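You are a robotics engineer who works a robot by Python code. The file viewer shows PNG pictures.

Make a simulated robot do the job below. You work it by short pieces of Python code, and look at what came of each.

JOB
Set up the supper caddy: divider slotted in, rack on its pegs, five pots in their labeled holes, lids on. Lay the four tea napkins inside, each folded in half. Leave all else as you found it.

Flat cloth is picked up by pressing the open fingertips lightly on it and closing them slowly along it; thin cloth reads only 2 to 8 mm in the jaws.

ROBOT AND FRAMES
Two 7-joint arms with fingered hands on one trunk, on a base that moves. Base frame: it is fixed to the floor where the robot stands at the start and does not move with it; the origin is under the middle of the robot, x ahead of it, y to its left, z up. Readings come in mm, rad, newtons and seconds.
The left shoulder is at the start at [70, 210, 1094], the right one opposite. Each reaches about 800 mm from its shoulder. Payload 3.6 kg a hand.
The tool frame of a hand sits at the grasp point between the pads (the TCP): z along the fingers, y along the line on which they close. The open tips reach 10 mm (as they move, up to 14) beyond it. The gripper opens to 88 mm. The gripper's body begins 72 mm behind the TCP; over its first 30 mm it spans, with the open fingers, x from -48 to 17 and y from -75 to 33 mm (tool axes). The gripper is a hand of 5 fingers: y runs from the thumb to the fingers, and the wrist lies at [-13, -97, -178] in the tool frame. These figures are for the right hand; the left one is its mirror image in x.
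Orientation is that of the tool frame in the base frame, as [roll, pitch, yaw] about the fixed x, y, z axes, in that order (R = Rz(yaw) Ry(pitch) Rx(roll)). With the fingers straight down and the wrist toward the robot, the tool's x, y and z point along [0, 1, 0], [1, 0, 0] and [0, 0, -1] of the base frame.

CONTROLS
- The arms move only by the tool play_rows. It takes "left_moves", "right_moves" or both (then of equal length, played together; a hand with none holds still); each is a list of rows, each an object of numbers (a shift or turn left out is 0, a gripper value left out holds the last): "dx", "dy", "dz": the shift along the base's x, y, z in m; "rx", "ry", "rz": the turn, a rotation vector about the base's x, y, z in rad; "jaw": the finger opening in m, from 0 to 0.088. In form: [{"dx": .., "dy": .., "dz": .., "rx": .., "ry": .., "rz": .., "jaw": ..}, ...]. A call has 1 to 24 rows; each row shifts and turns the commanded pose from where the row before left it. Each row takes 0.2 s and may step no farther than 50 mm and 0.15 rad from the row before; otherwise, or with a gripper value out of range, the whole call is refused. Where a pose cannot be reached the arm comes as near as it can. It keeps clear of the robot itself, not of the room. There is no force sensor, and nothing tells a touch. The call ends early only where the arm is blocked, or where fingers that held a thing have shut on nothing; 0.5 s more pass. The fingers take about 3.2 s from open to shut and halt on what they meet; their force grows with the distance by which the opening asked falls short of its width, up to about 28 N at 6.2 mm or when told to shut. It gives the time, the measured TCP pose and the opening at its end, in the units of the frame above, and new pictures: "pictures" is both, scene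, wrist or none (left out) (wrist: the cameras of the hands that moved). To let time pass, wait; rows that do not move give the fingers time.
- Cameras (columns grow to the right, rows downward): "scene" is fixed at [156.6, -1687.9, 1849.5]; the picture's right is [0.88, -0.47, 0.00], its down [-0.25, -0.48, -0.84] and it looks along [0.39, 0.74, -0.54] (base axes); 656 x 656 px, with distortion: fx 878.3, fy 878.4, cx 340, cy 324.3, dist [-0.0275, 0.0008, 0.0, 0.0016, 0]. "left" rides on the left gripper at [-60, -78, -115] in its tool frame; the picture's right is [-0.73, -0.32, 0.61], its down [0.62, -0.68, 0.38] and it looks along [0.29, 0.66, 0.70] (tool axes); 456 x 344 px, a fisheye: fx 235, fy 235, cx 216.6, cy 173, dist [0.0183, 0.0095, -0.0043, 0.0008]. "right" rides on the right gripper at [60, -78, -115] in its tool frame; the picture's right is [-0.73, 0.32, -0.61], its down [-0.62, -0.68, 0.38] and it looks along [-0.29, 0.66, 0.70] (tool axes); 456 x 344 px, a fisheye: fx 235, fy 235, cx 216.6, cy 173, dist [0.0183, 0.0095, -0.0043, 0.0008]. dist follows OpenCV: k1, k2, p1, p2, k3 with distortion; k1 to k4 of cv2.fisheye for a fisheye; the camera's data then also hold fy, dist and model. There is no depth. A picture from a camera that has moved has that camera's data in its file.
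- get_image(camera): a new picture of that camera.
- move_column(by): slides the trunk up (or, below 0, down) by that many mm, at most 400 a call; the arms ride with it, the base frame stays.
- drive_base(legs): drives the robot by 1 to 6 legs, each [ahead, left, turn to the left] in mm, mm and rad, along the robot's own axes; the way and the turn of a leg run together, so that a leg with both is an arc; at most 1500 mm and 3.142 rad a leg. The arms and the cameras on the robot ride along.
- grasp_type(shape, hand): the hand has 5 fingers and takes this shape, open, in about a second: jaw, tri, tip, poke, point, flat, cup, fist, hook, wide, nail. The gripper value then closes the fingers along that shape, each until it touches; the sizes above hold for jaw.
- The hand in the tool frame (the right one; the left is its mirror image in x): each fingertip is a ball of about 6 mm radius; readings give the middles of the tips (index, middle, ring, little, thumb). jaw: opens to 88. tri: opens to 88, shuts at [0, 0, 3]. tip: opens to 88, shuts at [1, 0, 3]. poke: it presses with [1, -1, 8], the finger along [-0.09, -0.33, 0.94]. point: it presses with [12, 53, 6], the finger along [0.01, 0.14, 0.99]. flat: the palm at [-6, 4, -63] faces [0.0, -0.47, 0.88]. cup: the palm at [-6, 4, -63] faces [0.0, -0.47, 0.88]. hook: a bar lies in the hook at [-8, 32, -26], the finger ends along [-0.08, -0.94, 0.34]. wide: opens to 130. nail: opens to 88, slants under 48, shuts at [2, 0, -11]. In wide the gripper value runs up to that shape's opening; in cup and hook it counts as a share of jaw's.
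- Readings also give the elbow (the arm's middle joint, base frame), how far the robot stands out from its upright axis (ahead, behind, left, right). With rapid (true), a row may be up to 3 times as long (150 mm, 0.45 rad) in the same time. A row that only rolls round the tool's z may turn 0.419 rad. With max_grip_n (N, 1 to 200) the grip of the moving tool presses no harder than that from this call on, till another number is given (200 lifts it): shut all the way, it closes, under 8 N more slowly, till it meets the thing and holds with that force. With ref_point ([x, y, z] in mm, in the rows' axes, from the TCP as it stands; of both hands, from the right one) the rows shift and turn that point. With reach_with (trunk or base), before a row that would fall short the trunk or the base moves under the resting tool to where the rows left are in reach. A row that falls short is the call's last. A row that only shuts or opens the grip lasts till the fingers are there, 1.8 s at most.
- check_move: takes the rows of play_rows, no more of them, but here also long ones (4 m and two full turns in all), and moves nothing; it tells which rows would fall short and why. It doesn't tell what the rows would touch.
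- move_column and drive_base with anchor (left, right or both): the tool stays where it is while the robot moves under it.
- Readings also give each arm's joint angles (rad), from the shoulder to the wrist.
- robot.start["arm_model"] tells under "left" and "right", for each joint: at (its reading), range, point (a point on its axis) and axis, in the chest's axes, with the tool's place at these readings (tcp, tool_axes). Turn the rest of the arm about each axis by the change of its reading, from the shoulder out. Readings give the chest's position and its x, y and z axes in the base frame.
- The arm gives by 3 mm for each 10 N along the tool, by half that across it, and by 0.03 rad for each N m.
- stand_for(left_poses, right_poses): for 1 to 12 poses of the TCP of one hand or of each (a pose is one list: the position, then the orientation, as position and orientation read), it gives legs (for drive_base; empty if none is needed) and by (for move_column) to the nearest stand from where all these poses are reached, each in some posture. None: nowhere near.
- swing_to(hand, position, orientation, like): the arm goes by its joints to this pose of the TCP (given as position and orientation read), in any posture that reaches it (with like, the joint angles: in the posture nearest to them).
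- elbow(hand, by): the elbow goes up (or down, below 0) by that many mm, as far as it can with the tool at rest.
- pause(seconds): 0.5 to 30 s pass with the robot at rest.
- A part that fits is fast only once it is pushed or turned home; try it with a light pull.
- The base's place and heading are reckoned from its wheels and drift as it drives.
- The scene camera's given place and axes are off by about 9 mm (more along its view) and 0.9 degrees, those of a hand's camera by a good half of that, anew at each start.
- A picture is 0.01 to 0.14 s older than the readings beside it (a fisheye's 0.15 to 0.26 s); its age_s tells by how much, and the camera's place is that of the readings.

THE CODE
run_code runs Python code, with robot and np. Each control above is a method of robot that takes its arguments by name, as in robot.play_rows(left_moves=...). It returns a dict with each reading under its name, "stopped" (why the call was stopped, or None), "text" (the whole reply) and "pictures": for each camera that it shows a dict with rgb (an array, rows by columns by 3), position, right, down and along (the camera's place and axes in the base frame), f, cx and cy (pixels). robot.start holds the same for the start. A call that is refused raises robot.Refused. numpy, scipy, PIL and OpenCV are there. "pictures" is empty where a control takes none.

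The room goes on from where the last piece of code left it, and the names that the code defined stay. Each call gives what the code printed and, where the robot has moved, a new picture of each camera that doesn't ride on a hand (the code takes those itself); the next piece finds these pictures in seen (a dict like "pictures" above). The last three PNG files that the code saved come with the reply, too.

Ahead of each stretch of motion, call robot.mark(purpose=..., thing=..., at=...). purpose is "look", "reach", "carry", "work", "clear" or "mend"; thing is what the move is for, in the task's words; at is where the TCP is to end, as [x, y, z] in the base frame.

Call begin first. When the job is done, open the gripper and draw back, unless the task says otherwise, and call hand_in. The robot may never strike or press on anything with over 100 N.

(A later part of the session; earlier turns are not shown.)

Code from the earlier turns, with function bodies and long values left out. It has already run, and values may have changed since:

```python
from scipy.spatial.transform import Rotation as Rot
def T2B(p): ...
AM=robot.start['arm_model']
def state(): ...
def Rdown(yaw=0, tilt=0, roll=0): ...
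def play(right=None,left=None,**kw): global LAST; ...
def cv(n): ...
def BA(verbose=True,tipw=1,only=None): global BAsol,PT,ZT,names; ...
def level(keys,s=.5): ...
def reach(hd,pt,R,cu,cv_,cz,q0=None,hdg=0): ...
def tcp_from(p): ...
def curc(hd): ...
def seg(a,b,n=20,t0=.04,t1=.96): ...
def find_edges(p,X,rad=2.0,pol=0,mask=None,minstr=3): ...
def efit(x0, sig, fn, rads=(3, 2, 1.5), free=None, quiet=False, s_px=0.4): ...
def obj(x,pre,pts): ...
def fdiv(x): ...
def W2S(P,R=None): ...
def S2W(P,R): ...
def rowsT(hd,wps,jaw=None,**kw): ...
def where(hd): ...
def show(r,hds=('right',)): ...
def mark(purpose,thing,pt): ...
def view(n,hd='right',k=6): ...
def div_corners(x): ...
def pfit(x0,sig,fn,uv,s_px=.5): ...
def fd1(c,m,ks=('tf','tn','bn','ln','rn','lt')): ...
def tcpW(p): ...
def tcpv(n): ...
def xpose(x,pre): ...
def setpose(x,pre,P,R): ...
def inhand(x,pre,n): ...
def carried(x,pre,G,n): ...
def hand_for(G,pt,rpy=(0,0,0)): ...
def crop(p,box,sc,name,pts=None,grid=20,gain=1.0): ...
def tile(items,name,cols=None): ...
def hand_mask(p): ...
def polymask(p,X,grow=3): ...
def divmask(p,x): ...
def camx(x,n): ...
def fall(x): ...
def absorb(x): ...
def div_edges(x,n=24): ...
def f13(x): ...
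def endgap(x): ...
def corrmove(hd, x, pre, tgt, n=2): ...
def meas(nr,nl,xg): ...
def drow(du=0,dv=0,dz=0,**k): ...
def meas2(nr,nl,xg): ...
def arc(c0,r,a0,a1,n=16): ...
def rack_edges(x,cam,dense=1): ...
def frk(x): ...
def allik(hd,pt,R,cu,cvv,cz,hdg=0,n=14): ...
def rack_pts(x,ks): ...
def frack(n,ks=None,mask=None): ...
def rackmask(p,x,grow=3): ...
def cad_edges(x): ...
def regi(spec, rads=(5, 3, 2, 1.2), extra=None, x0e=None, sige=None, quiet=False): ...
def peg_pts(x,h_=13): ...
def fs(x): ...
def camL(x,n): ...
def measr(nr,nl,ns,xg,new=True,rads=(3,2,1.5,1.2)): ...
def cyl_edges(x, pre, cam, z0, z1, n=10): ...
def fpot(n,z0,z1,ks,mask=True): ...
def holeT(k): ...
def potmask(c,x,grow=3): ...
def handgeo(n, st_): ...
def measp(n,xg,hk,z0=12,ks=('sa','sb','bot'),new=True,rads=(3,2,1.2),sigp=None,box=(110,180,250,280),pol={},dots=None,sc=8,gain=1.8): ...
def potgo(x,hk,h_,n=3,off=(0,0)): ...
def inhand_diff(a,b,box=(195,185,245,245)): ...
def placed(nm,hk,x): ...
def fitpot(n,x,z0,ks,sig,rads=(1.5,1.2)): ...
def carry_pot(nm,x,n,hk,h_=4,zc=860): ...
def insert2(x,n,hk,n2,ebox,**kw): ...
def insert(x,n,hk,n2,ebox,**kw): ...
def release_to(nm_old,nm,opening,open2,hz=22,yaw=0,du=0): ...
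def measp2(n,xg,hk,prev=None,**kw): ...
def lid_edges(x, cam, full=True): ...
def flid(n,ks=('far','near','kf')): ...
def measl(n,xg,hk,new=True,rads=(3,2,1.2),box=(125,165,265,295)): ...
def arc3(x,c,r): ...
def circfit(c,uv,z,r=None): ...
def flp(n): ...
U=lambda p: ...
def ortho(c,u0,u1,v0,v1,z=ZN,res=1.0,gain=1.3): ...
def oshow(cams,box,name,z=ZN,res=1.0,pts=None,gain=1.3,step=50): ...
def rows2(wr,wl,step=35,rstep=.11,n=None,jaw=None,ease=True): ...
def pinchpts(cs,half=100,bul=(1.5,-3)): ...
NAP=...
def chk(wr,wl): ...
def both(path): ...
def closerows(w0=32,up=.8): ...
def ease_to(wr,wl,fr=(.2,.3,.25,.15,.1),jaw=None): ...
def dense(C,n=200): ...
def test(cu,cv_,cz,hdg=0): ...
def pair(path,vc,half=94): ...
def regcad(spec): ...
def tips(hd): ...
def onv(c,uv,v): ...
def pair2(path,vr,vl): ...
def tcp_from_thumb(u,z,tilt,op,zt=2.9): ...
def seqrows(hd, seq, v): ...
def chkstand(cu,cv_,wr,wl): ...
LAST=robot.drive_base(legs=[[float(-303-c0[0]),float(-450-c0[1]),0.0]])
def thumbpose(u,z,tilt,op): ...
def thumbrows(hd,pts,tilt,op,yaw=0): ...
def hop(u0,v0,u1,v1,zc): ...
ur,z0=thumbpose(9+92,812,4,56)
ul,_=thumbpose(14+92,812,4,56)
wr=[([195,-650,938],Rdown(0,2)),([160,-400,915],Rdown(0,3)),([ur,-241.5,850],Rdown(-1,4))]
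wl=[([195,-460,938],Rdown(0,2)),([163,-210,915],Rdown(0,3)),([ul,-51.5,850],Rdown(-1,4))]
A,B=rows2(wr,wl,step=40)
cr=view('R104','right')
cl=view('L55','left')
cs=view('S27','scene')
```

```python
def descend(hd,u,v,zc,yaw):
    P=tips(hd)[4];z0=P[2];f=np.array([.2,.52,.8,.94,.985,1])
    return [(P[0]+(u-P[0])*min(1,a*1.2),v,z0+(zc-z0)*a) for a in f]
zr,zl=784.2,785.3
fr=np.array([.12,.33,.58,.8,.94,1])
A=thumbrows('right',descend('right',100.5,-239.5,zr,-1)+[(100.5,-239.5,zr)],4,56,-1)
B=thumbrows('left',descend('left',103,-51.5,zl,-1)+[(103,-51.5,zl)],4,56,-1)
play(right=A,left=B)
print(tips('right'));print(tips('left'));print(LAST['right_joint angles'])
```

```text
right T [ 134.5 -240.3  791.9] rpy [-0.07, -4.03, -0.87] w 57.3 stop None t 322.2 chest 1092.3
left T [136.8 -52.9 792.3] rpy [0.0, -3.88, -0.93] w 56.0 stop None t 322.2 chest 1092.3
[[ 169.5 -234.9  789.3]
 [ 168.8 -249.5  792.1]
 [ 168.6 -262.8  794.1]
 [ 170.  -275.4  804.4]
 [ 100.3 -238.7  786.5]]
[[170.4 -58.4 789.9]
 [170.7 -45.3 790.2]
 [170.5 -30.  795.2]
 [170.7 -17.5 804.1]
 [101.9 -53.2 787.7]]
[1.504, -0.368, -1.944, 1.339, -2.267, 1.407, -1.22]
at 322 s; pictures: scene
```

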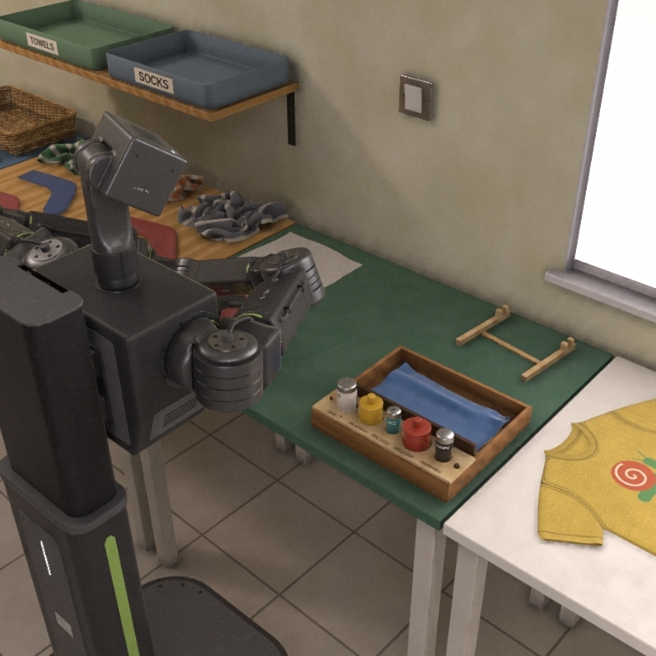

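```python
zr,zl=785.2,785.9
play(right=thumbrows('right',[(100.5+34*f,-239.5-.6*f,zr) for f in fr],4,56,-1),left=thumbrows('left',[(103+34*f,-51.5-.6*f,zl) for f in fr],4,56,-1))
print(tips('right'));print(tips('left'))
cr=view('R105','right');cl=view('L56','left')
tile([(cr,(0,0,456,344),1.8,None,1.7),(cl,(0,0,456,344),1.8,None,1.7)],'a.png',2)
oshow([cr,cl],(-10,320,-300,20),'b.png',z=780.5,res=.5,gain=1.4,step=20)
```

```text
right T [ 165.3 -240.3  791. ] rpy [-0.06, -3.29, -1.0] w 56.6 stop None t 324.1 chest 1091.3
left T [169.4 -52.9 791.9] rpy [-0.07, -3.97, -0.99] w 53.8 stop None t 324.1 chest 1091.3
[[ 200.2 -235.3  787.8]
 [ 199.5 -249.8  790.6]
 [ 199.4 -263.1  792.6]
 [ 200.8 -275.7  802.8]
 [ 129.6 -239.1  786.5]]
[[202.8 -58.6 789.7]
 [203.1 -45.5 790. ]
 [202.9 -30.1 794.9]
 [203.1 -17.6 803.8]
 [136.  -53.  787.5]]
at 324 s; pictures: scene, a.png, b.png
```

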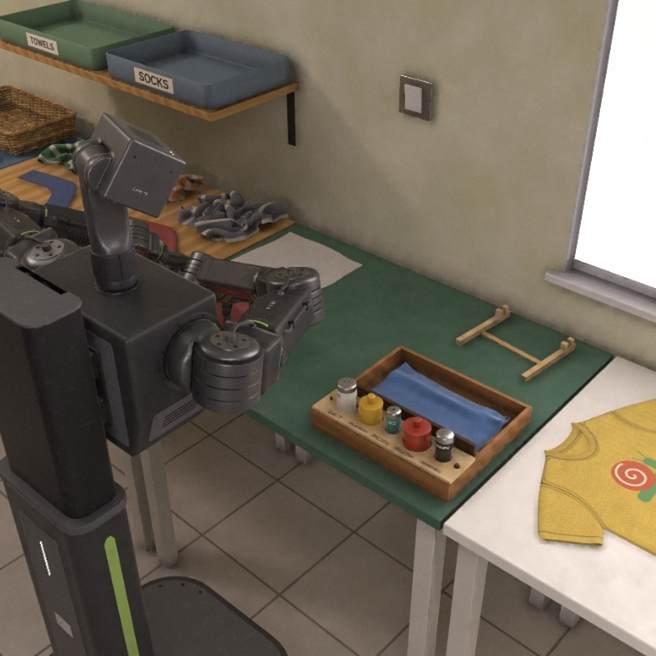

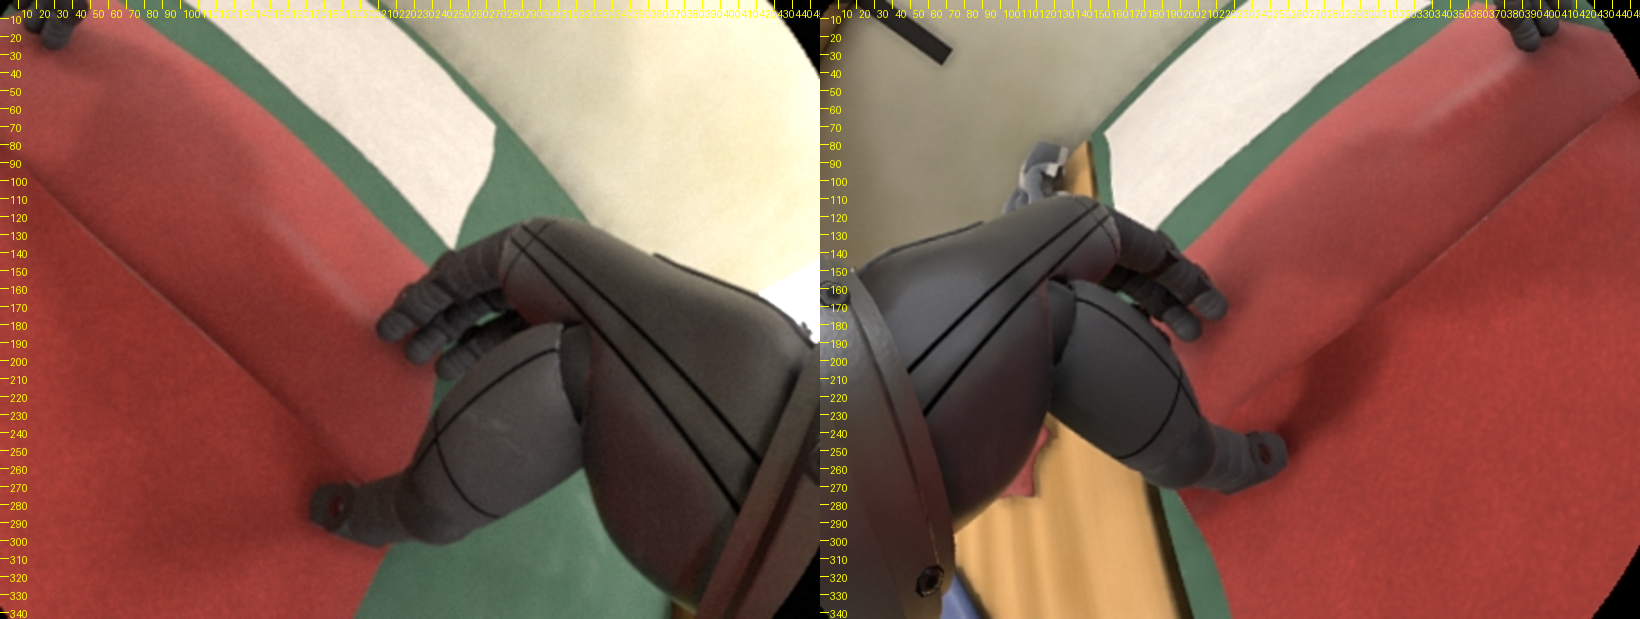

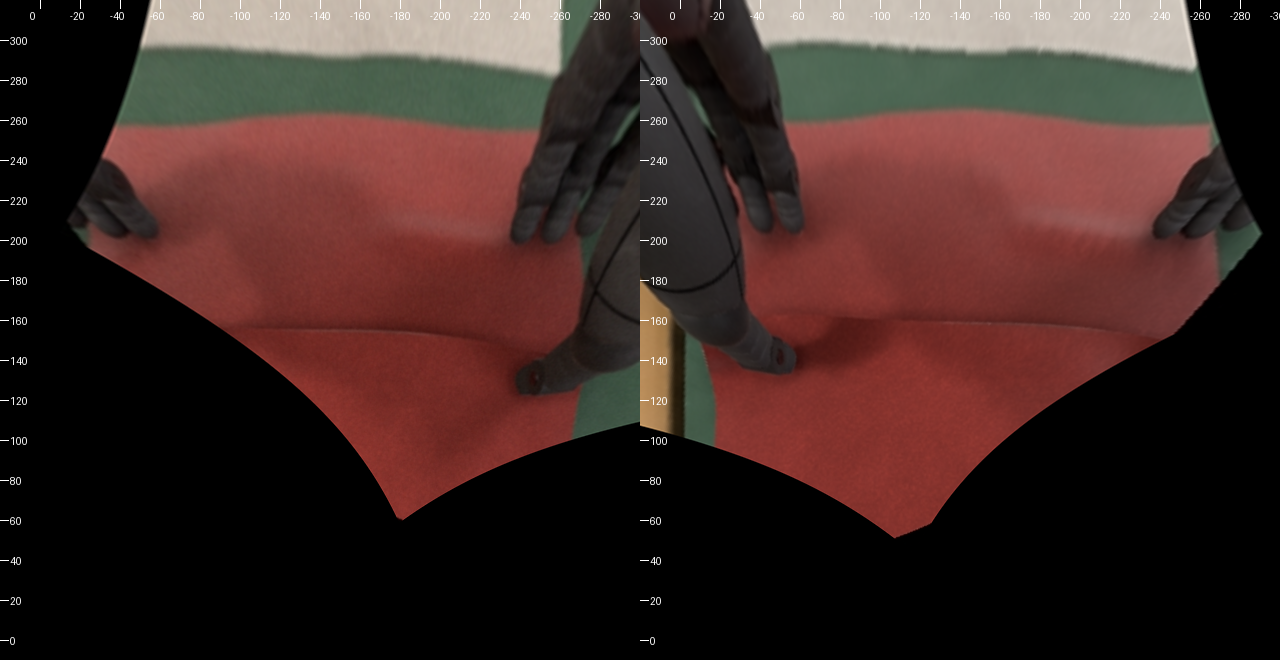

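```python
play(right=[drow(dz=.4,du=2),{'jaw':0.0}],left=[drow(dz=.4),{'jaw':0.0}])
print(tips('right'));print(tips('left'))
cr0=view('R106','right');cl0=view('L57','left')
tile([(cr0,(0,0,456,344),1.8,None,1.7),(cl0,(0,0,456,344),1.8,None,1.7)],'a.png',2)
oshow([cr0,cl0],(-10,320,-300,20),'b.png',z=780.5,res=.5,gain=1.4,step=20)
```

```text
right T [ 170.5 -240.5  788.8] rpy [-0.13, -3.87, -1.13] w 0.0 stop None t 328.4 chest 1091.1
left T [171.4 -52.4 789.7] rpy [-0.05, -4.36, -0.96] w 0.0 stop None t 328.4 chest 1091.1
[[ 167.3 -234.5  787.3]
 [ 165.8 -247.5  785.4]
 [ 169.7 -262.9  789. ]
 [ 169.  -275.4  798.9]
 [ 162.3 -240.4  787.5]]
[[167.5 -58.1 788.9]
 [164.9 -44.1 788.5]
 [170.4 -29.4 788.7]
 [169.8 -17.  800. ]
 [162.2 -51.9 789.2]]
at 328 s; pictures: scene, a.png, b.png
```

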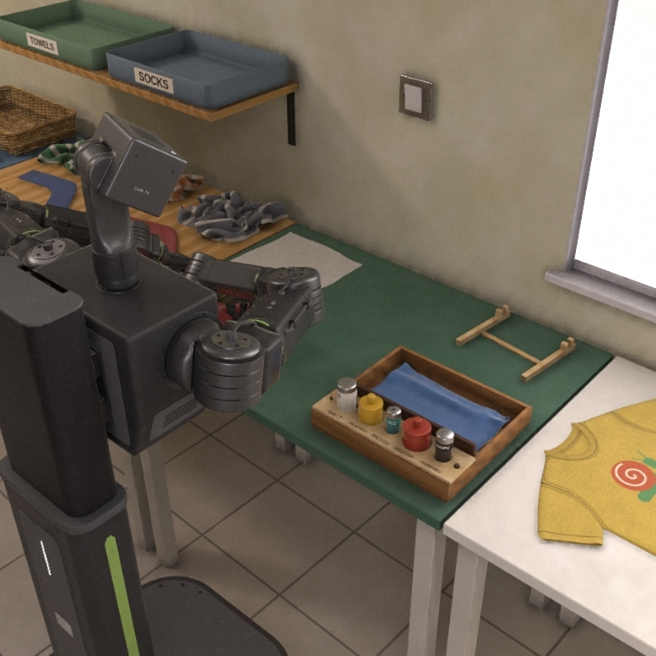

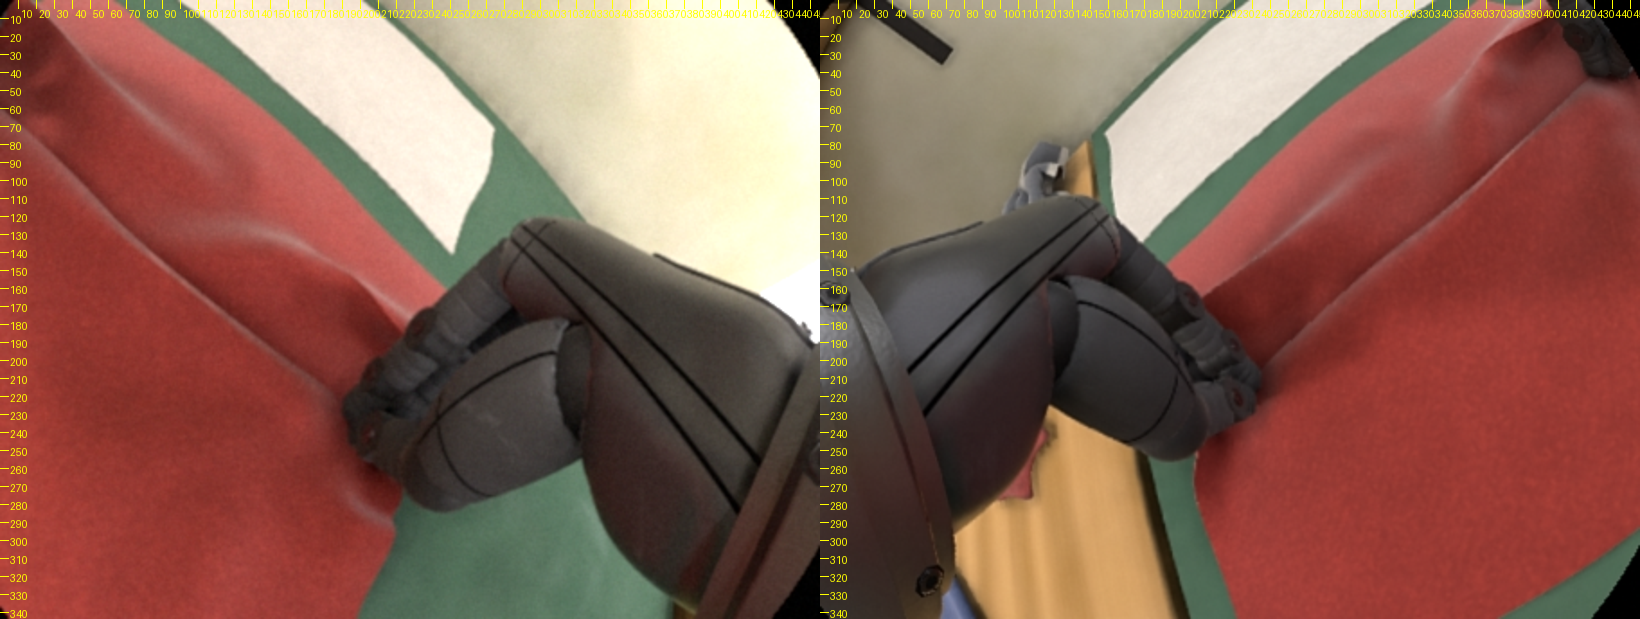

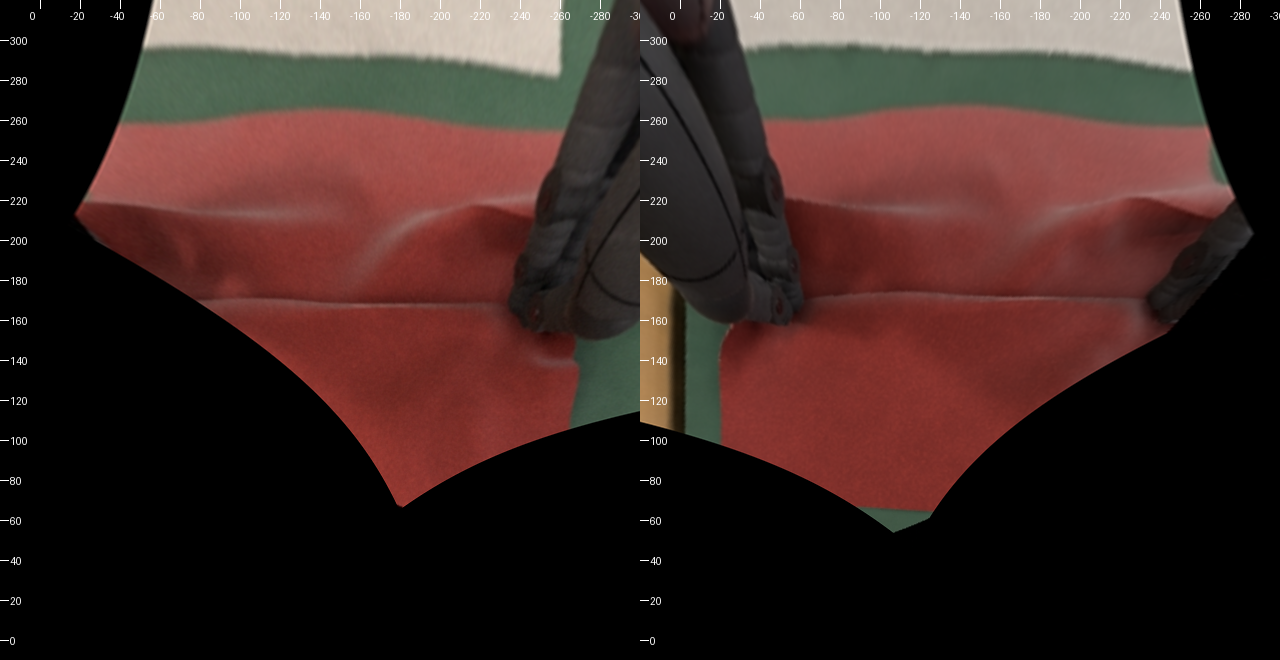

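```python
tile([(cr0,(130,160,270,300),6,None,2.4),(cl0,(170,150,310,290),6,None,2.4)],'a.png',2)
tile([(cr0,(0,0,110,110),7,None,2.4),(cl0,(346,0,456,110),7,None,2.4)],'b.png',2)
```

```text
at 328 s; pictures: a.png, b.png
```

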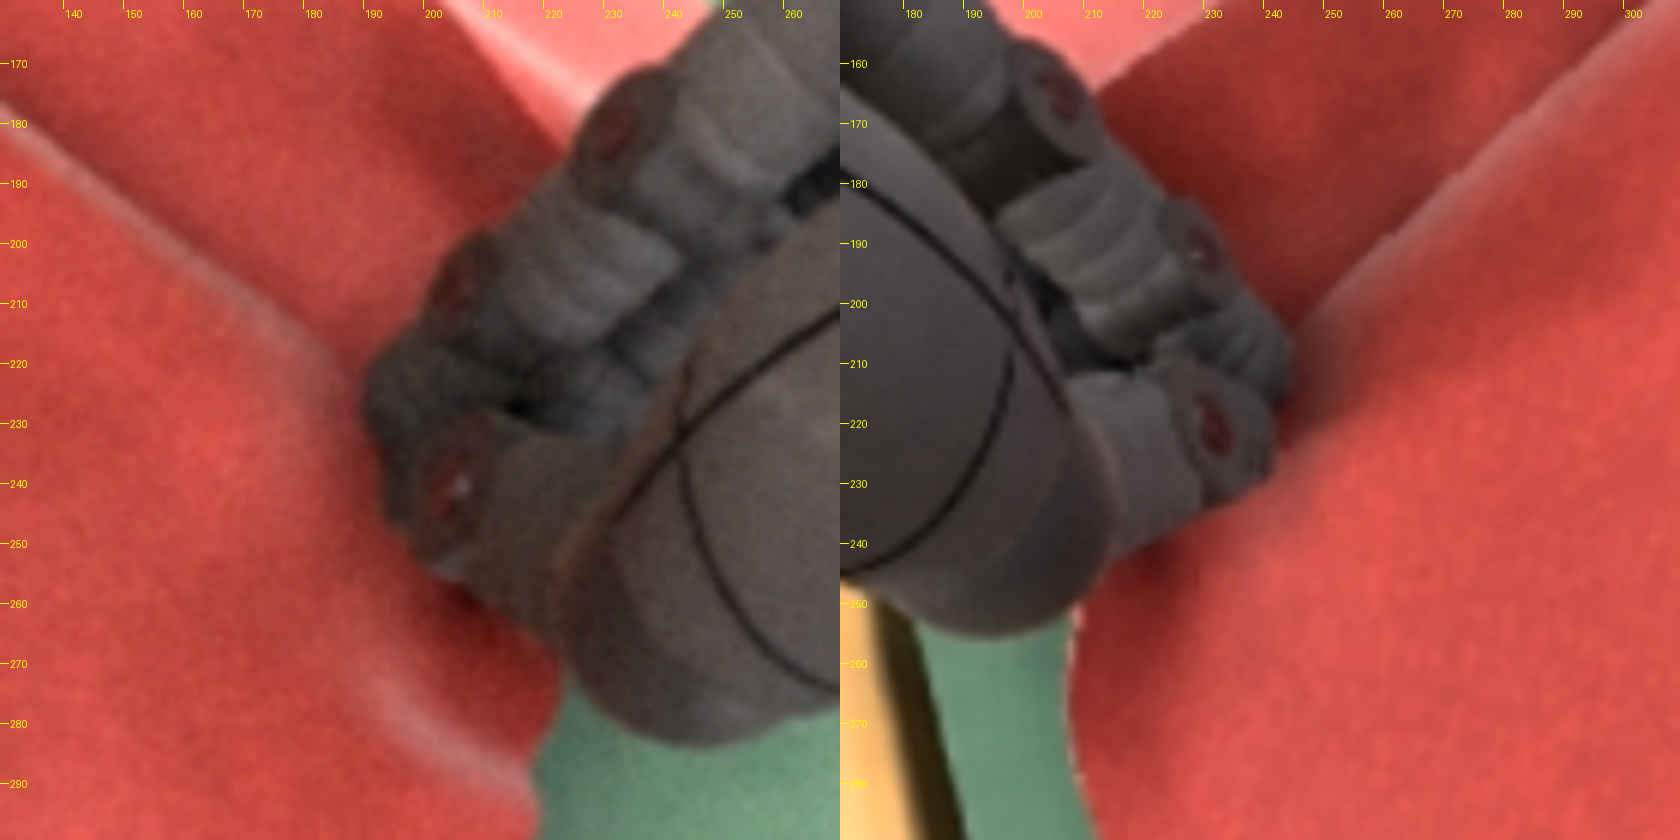

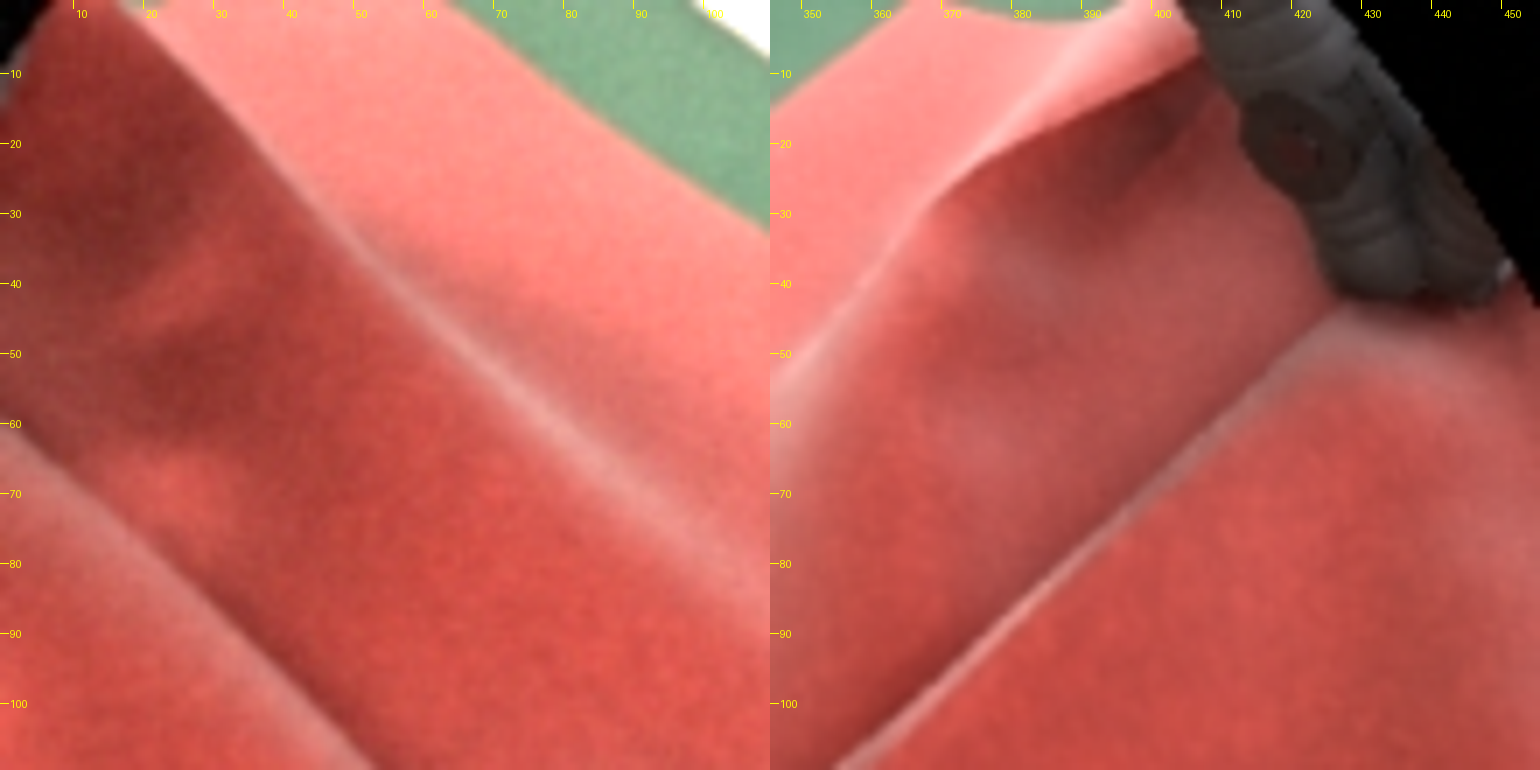

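```python
mark('mend','red tea napkin',[165,-240,812])
rows=[drow(dz=8),drow(dz=9,du=-2,jaw=.062),drow(dz=6,du=-2)]+[drow(du=-.3)]*4
play(right=rows,left=rows)
print(tips('right'));print(tips('left'))
cr=view('R107','right');cl=view('L58','left')
tile([(cr,(0,0,456,344),1.8,None,1.7),(cl,(0,0,456,344),1.8,None,1.7)],'a.png',2)
oshow([cr,cl],(-10,320,-300,20),'b.png',z=780.5,res=.5,gain=1.6,step=20)
```

```text
right T [ 166.1 -240.5  810.8] rpy [-0.16, -3.95, -1.13] w 61.4 stop None t 329.9 chest 1092.9
left T [166.5 -52.2 812. ] rpy [-0.04, -4.4, -0.98] w 60.2 stop None t 329.9 chest 1092.9
[[ 204.  -235.8  809.2]
 [ 203.9 -249.   809.4]
 [ 204.  -263.6  813.2]
 [ 200.4 -274.6  823.1]
 [ 129.6 -239.   805.9]]
[[202.4 -58.1 811.7]
 [202.  -44.8 811.5]
 [203.2 -30.  814.6]
 [201.  -17.2 824.8]
 [127.4 -51.7 807.1]]
at 330 s; pictures: scene, a.png, b.png
```

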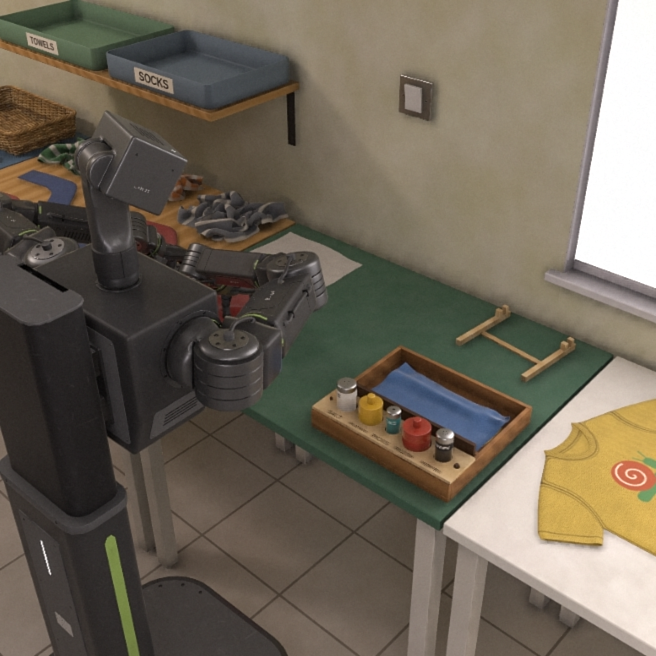

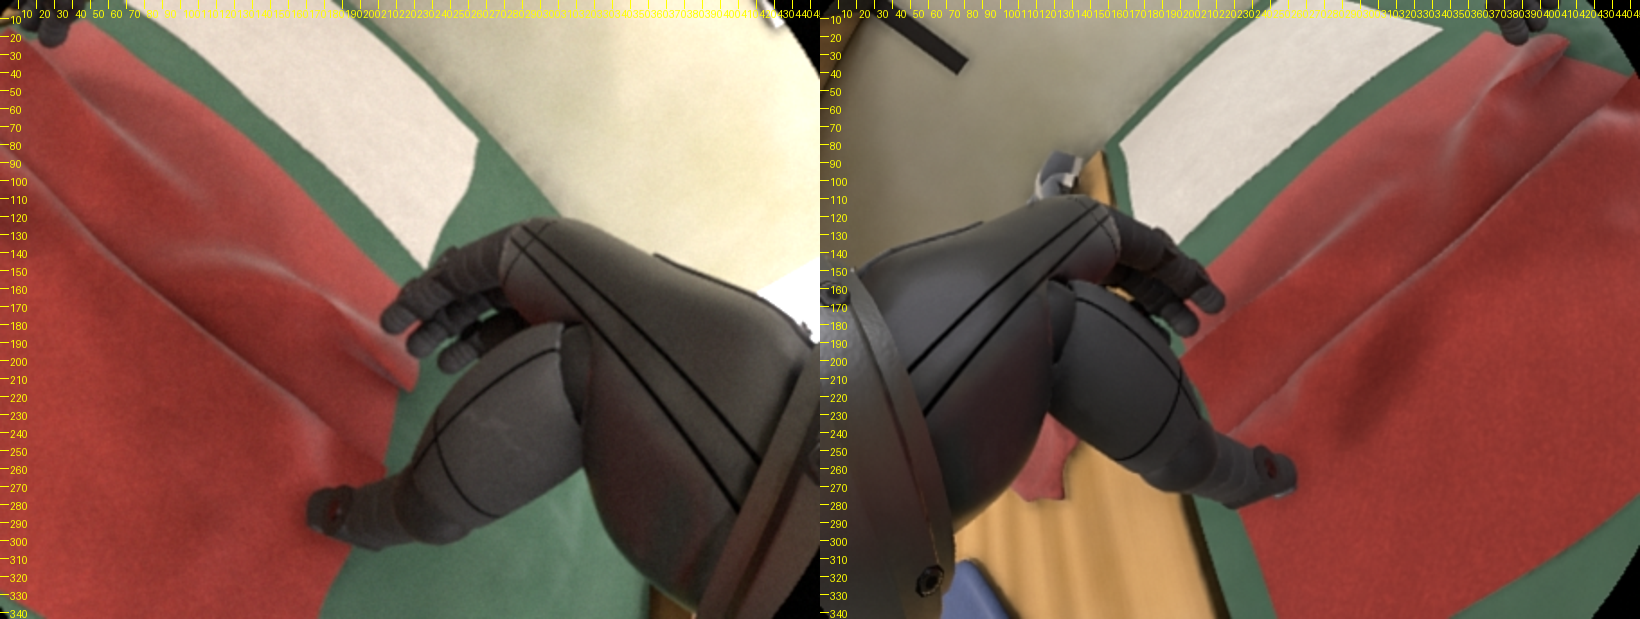

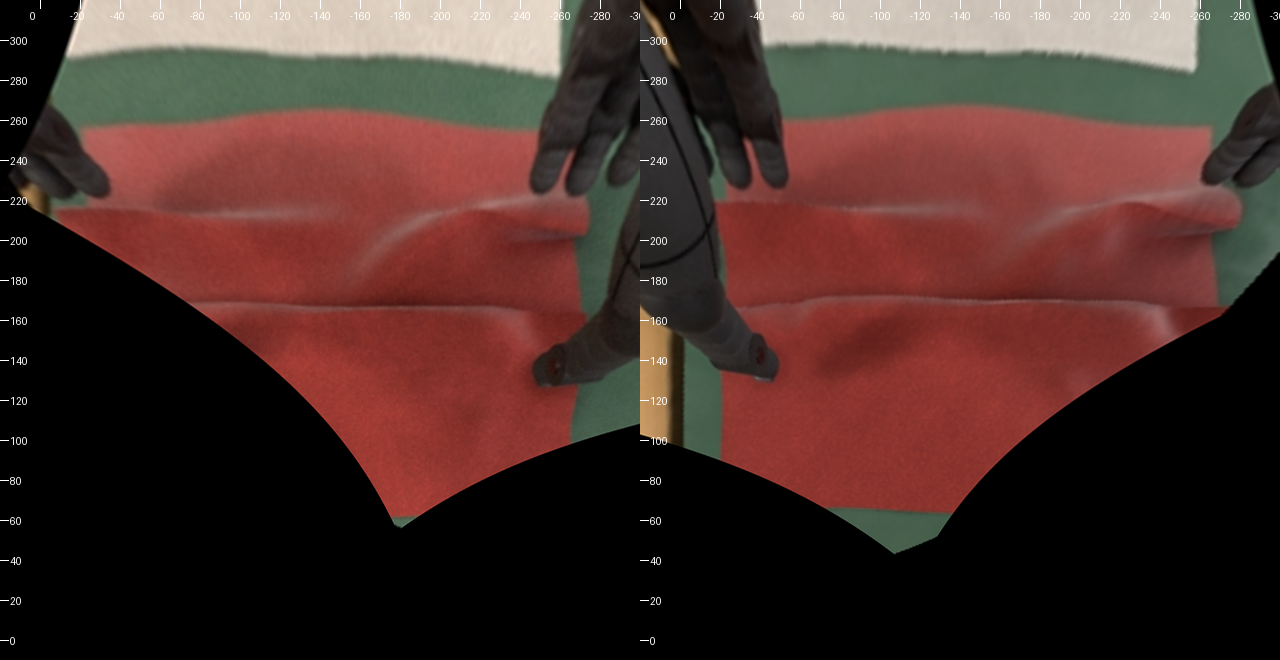

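```python
mark('reach','red tea napkin',[155,-240,790])
def fingerrows(hd,pts,tilt,op,yaw=0):
    P,R=curc(hd);rows=[];zt={'right':3.6,'left':3.0}[hd]
    for k,(u,v,z) in enumerate(pts):
        t=np.radians(tilt[k] if np.ndim(tilt) else tilt);y=6.5+op/2
        uu=u-(y*np.cos(t)+zt*np.sin(t));zz=z-(y*np.sin(t)-zt*np.cos(t))
        Q,S=W2S(T2B([uu,v,zz]),Rdown(yaw,np.degrees(t)));d=(Q-P)/1000;rv=Rot.from_matrix(S@R.T).as_rotvec()
        rows.append(dict(zip(['dx','dy','dz','rx','ry','rz'],map(float,[*d,*rv]))));P,R=Q,S
    return rows
tl=[2,0,-2,-4,-4,-4]+[-4]*6
def fp(u0,v,zc,d): return [(u0+1,v,809),(u0+1,v,807),(u0,v,802),(u0,v,794),(u0,v,zc+2.5),(u0,v,zc)]+[(u0-d*f,v,zc) for f in fr]
A=fingerrows('right',fp(193,-240,784.8,33),tl,40,-1);B=fingerrows('left',fp(195,-52,785.7,32),tl,40,-1)
A[0]['jaw']=B[0]['jaw']=.04
play(right=A,left=B)
print(tips('right'));print(tips('left'))
cr=view('R108','right');cl=view('L59','left')
tile([(cr,(0,0,456,344),1.8,None,1.7),(cl,(0,0,456,344),1.8,None,1.7)],'a.png',2)
oshow([cr,cl],(-10,320,-300,20),'b.png',z=780.5,res=.5,gain=1.6,step=20)
```

```text
right T [ 133.9 -240.5  791.3] rpy [-0.05, 3.59, -1.11] w 39.0 stop None t 333.0 chest 1091.2
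left T [136.7 -52.4 792. ] rpy [-0.01, 3.91, -1.05] w 40.3 stop None t 333.0 chest 1091.2
[[ 160.7 -235.7  787.7]
 [ 159.7 -250.9  785.9]
 [ 161.7 -263.7  789.4]
 [ 162.4 -276.2  799. ]
 [ 108.3 -239.2  791.3]]
[[162.9 -58.1 786.6]
 [157.7 -44.3 785.9]
 [163.2 -30.4 790.2]
 [165.1 -16.7 799.9]
 [108.  -52.6 791.3]]
at 333 s; pictures: scene, a.png, b.png
```

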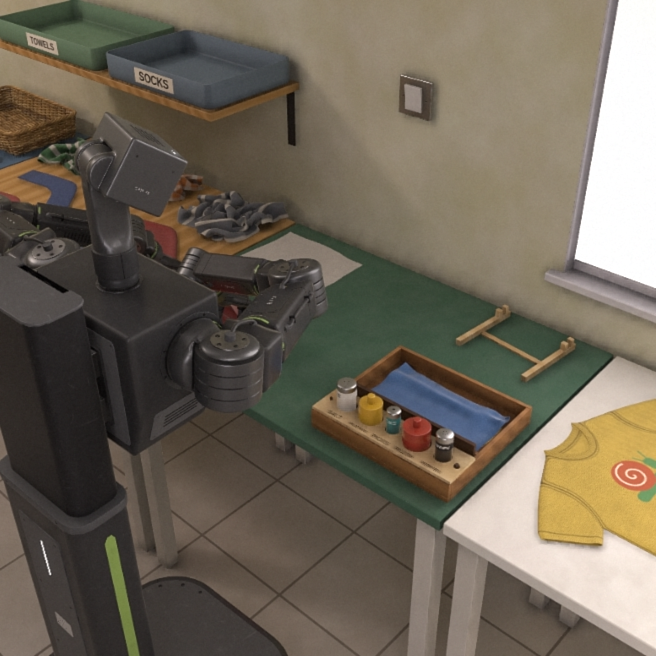

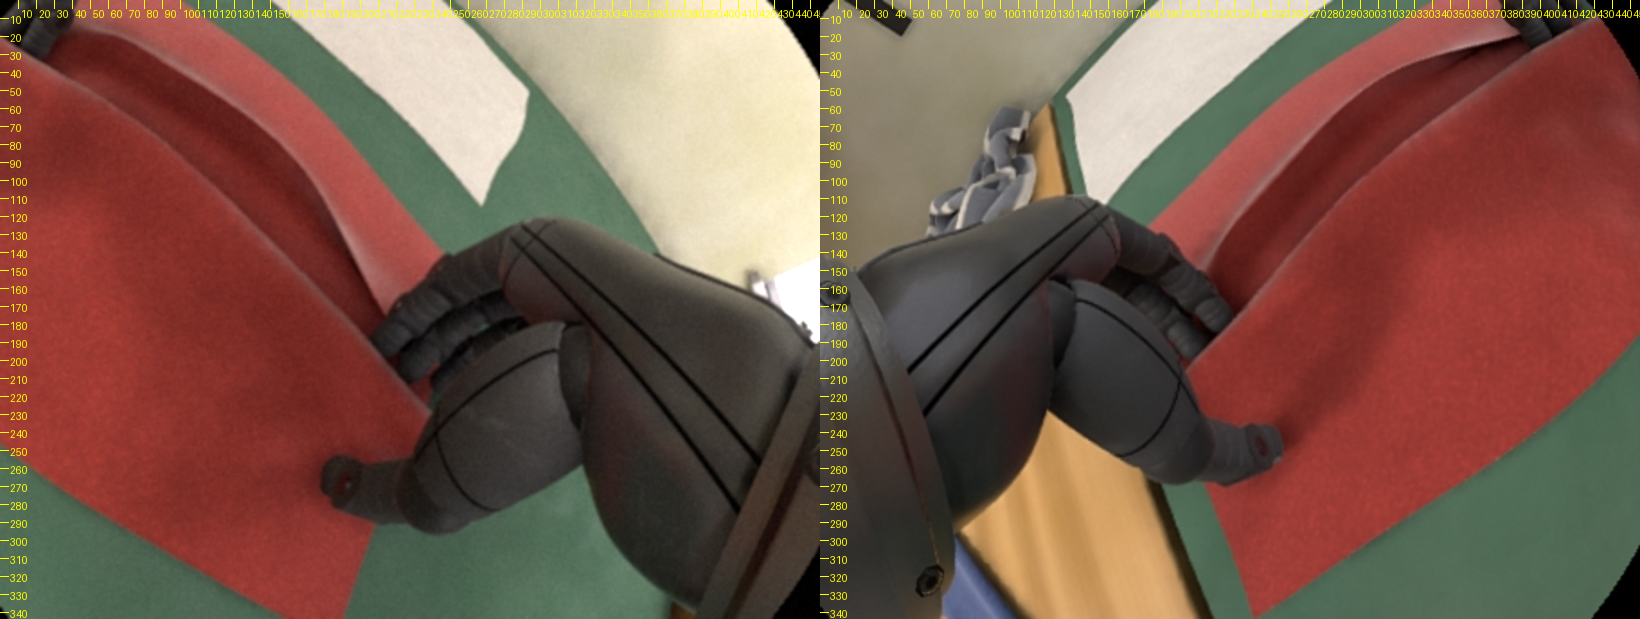

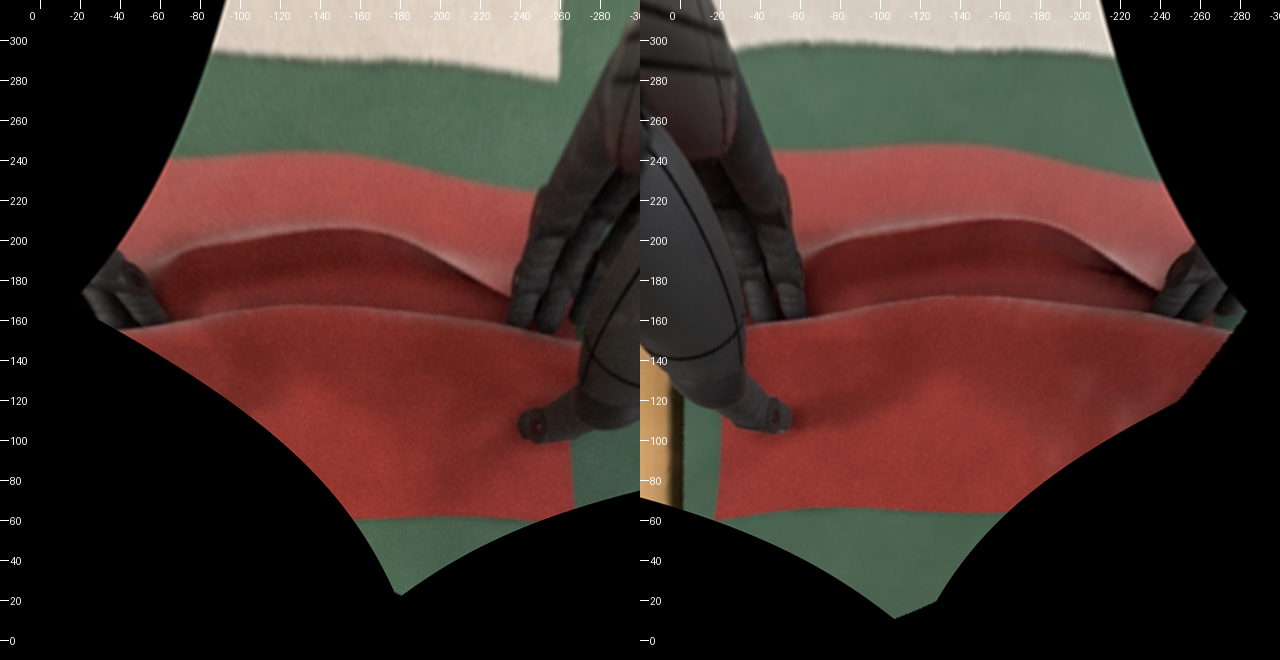

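```python
rows=[drow(du=3,dz=.3,jaw=0.0)]+[drow(du=3.2)]*4+[drow(du=0.5)]*3
play(right=rows,left=rows)
print(tips('right'));print(tips('left'))
cr0=view('R109','right');cl0=view('L60','left')
tile([(cr0,(0,0,456,344),1.8,None,1.7),(cl0,(0,0,456,344),1.8,None,1.7)],'a.png',2)
oshow([cr0,cl0],(-10,320,-300,20),'b.png',z=780.5,res=.5,gain=1.6,step=20)
```

```text
right T [ 150.5 -240.3  791.5] rpy [0.03, 3.87, -1.14] w 0.0 stop None t 335.5 chest 1093.0
left T [153.9 -51.7 791.5] rpy [0.02, 4.23, -1.07] w 0.0 stop None t 335.5 chest 1093.0
[[ 153.4 -233.7  788.5]
 [ 153.4 -248.   786.7]
 [ 148.6 -261.   790.9]
 [ 152.  -275.8  801. ]
 [ 142.6 -238.3  788.6]]
[[156.6 -59.1 786.9]
 [154.9 -45.5 786.8]
 [151.5 -29.4 790.7]
 [154.8 -16.2 801.3]
 [145.5 -53.2 787.3]]
at 336 s; pictures: scene, a.png, b.png
```

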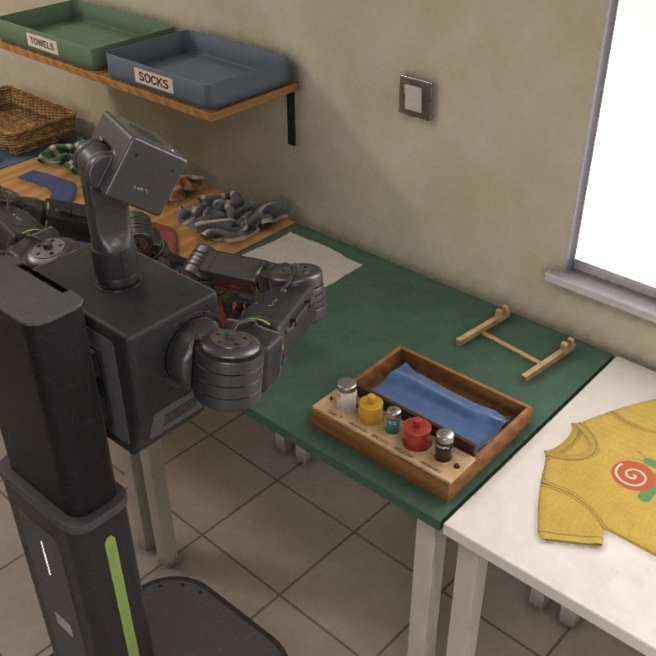

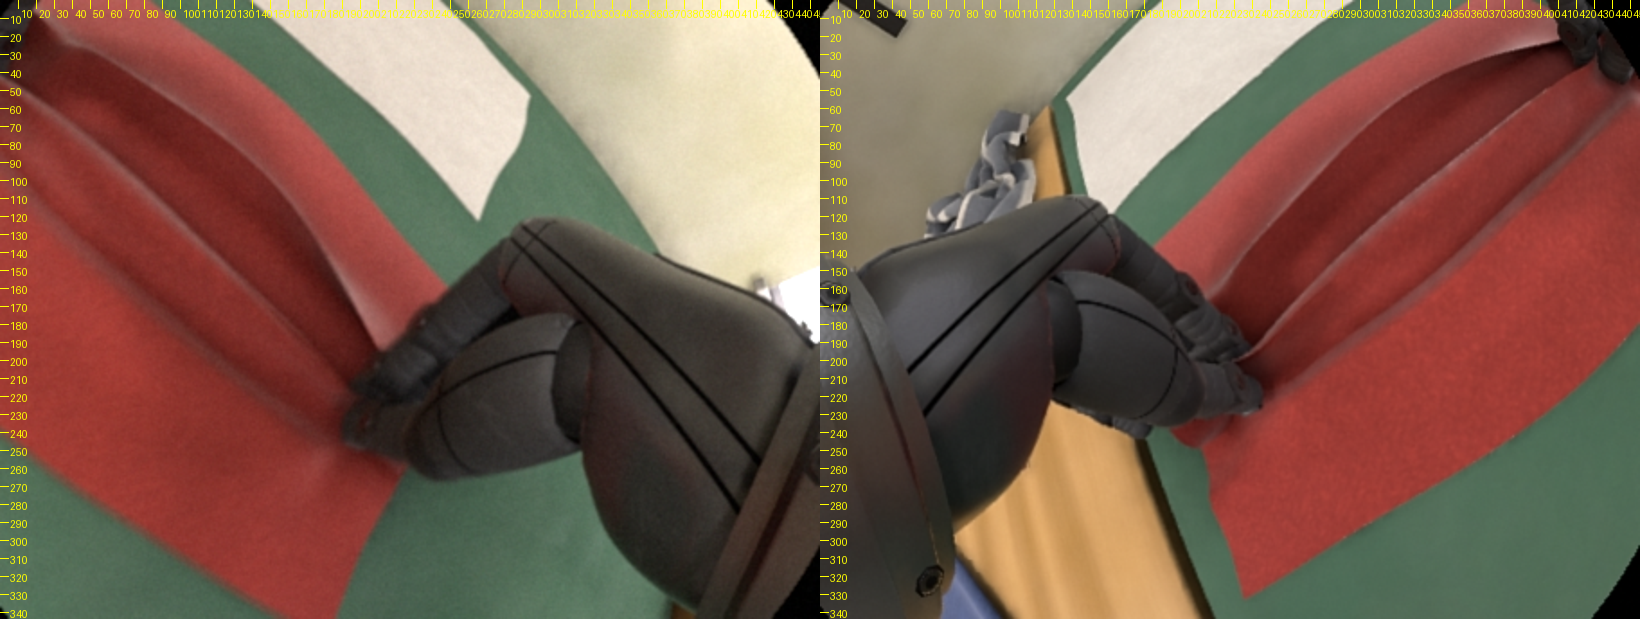

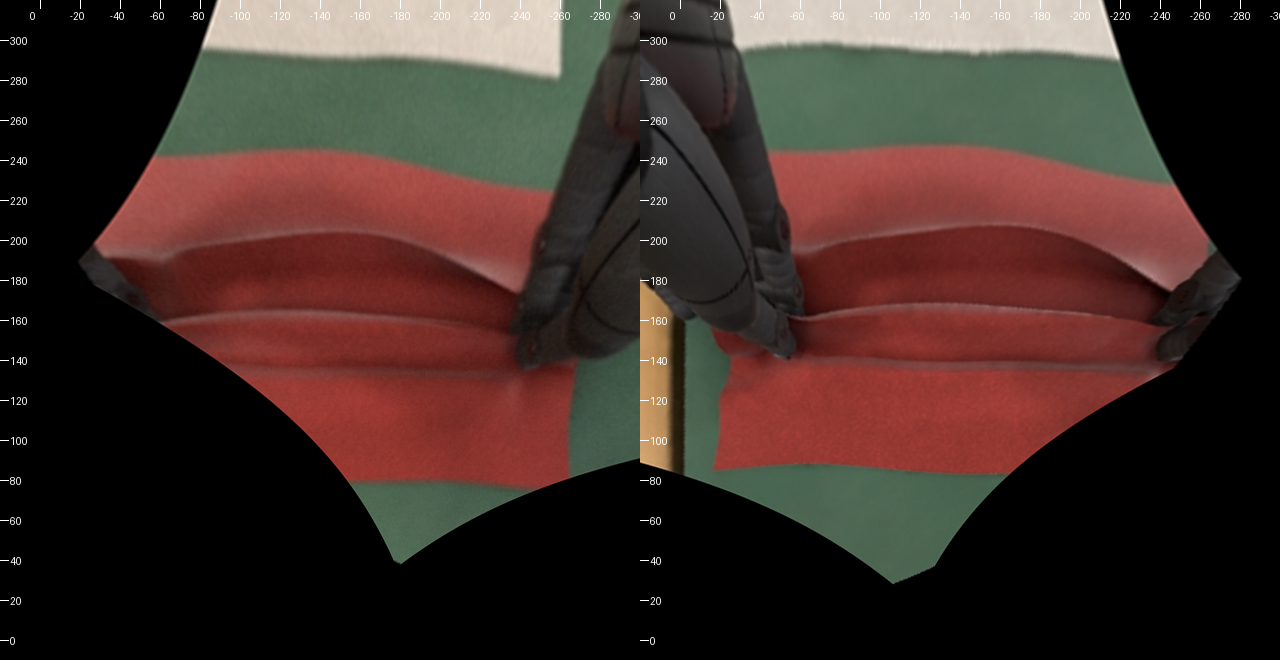

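```python
mark('carry','red tea napkin',[151,-240,836])
rows=[drow(dz=z) for z in (4,9,12,12,8)]
play(right=rows,left=rows)
print(tips('right'));print(tips('left'))
cr=view('R110','right');cl=view('L61','left')
tile([(cr,(0,0,456,344),1.8,None,1.7),(cl,(0,0,456,344),1.8,None,1.7)],'a.png',2)
oshow([cr,cl],(-10,320,-300,20),'b.png',z=780.5,res=.5,gain=1.6,step=20)
```

```text
right T [ 151.1 -240.2  834.5] rpy [0.05, 3.89, -1.09] w 0.0 stop None t 337.5 chest 1092.9
left T [153.7 -52.  835.9] rpy [-0.0, 4.2, -1.06] w 0.0 stop None t 337.5 chest 1092.9
[[ 154.4 -234.1  830.4]
 [ 150.6 -247.6  830.4]
 [ 149.2 -260.7  834.2]
 [ 152.6 -275.6  844.2]
 [ 146.5 -237.4  832.1]]
[[156.8 -58.  831.1]
 [155.9 -47.  831.3]
 [151.  -29.6 835.1]
 [154.4 -16.5 845.7]
 [145.  -53.4 831.7]]
at 338 s; pictures: scene, a.png, b.png
```

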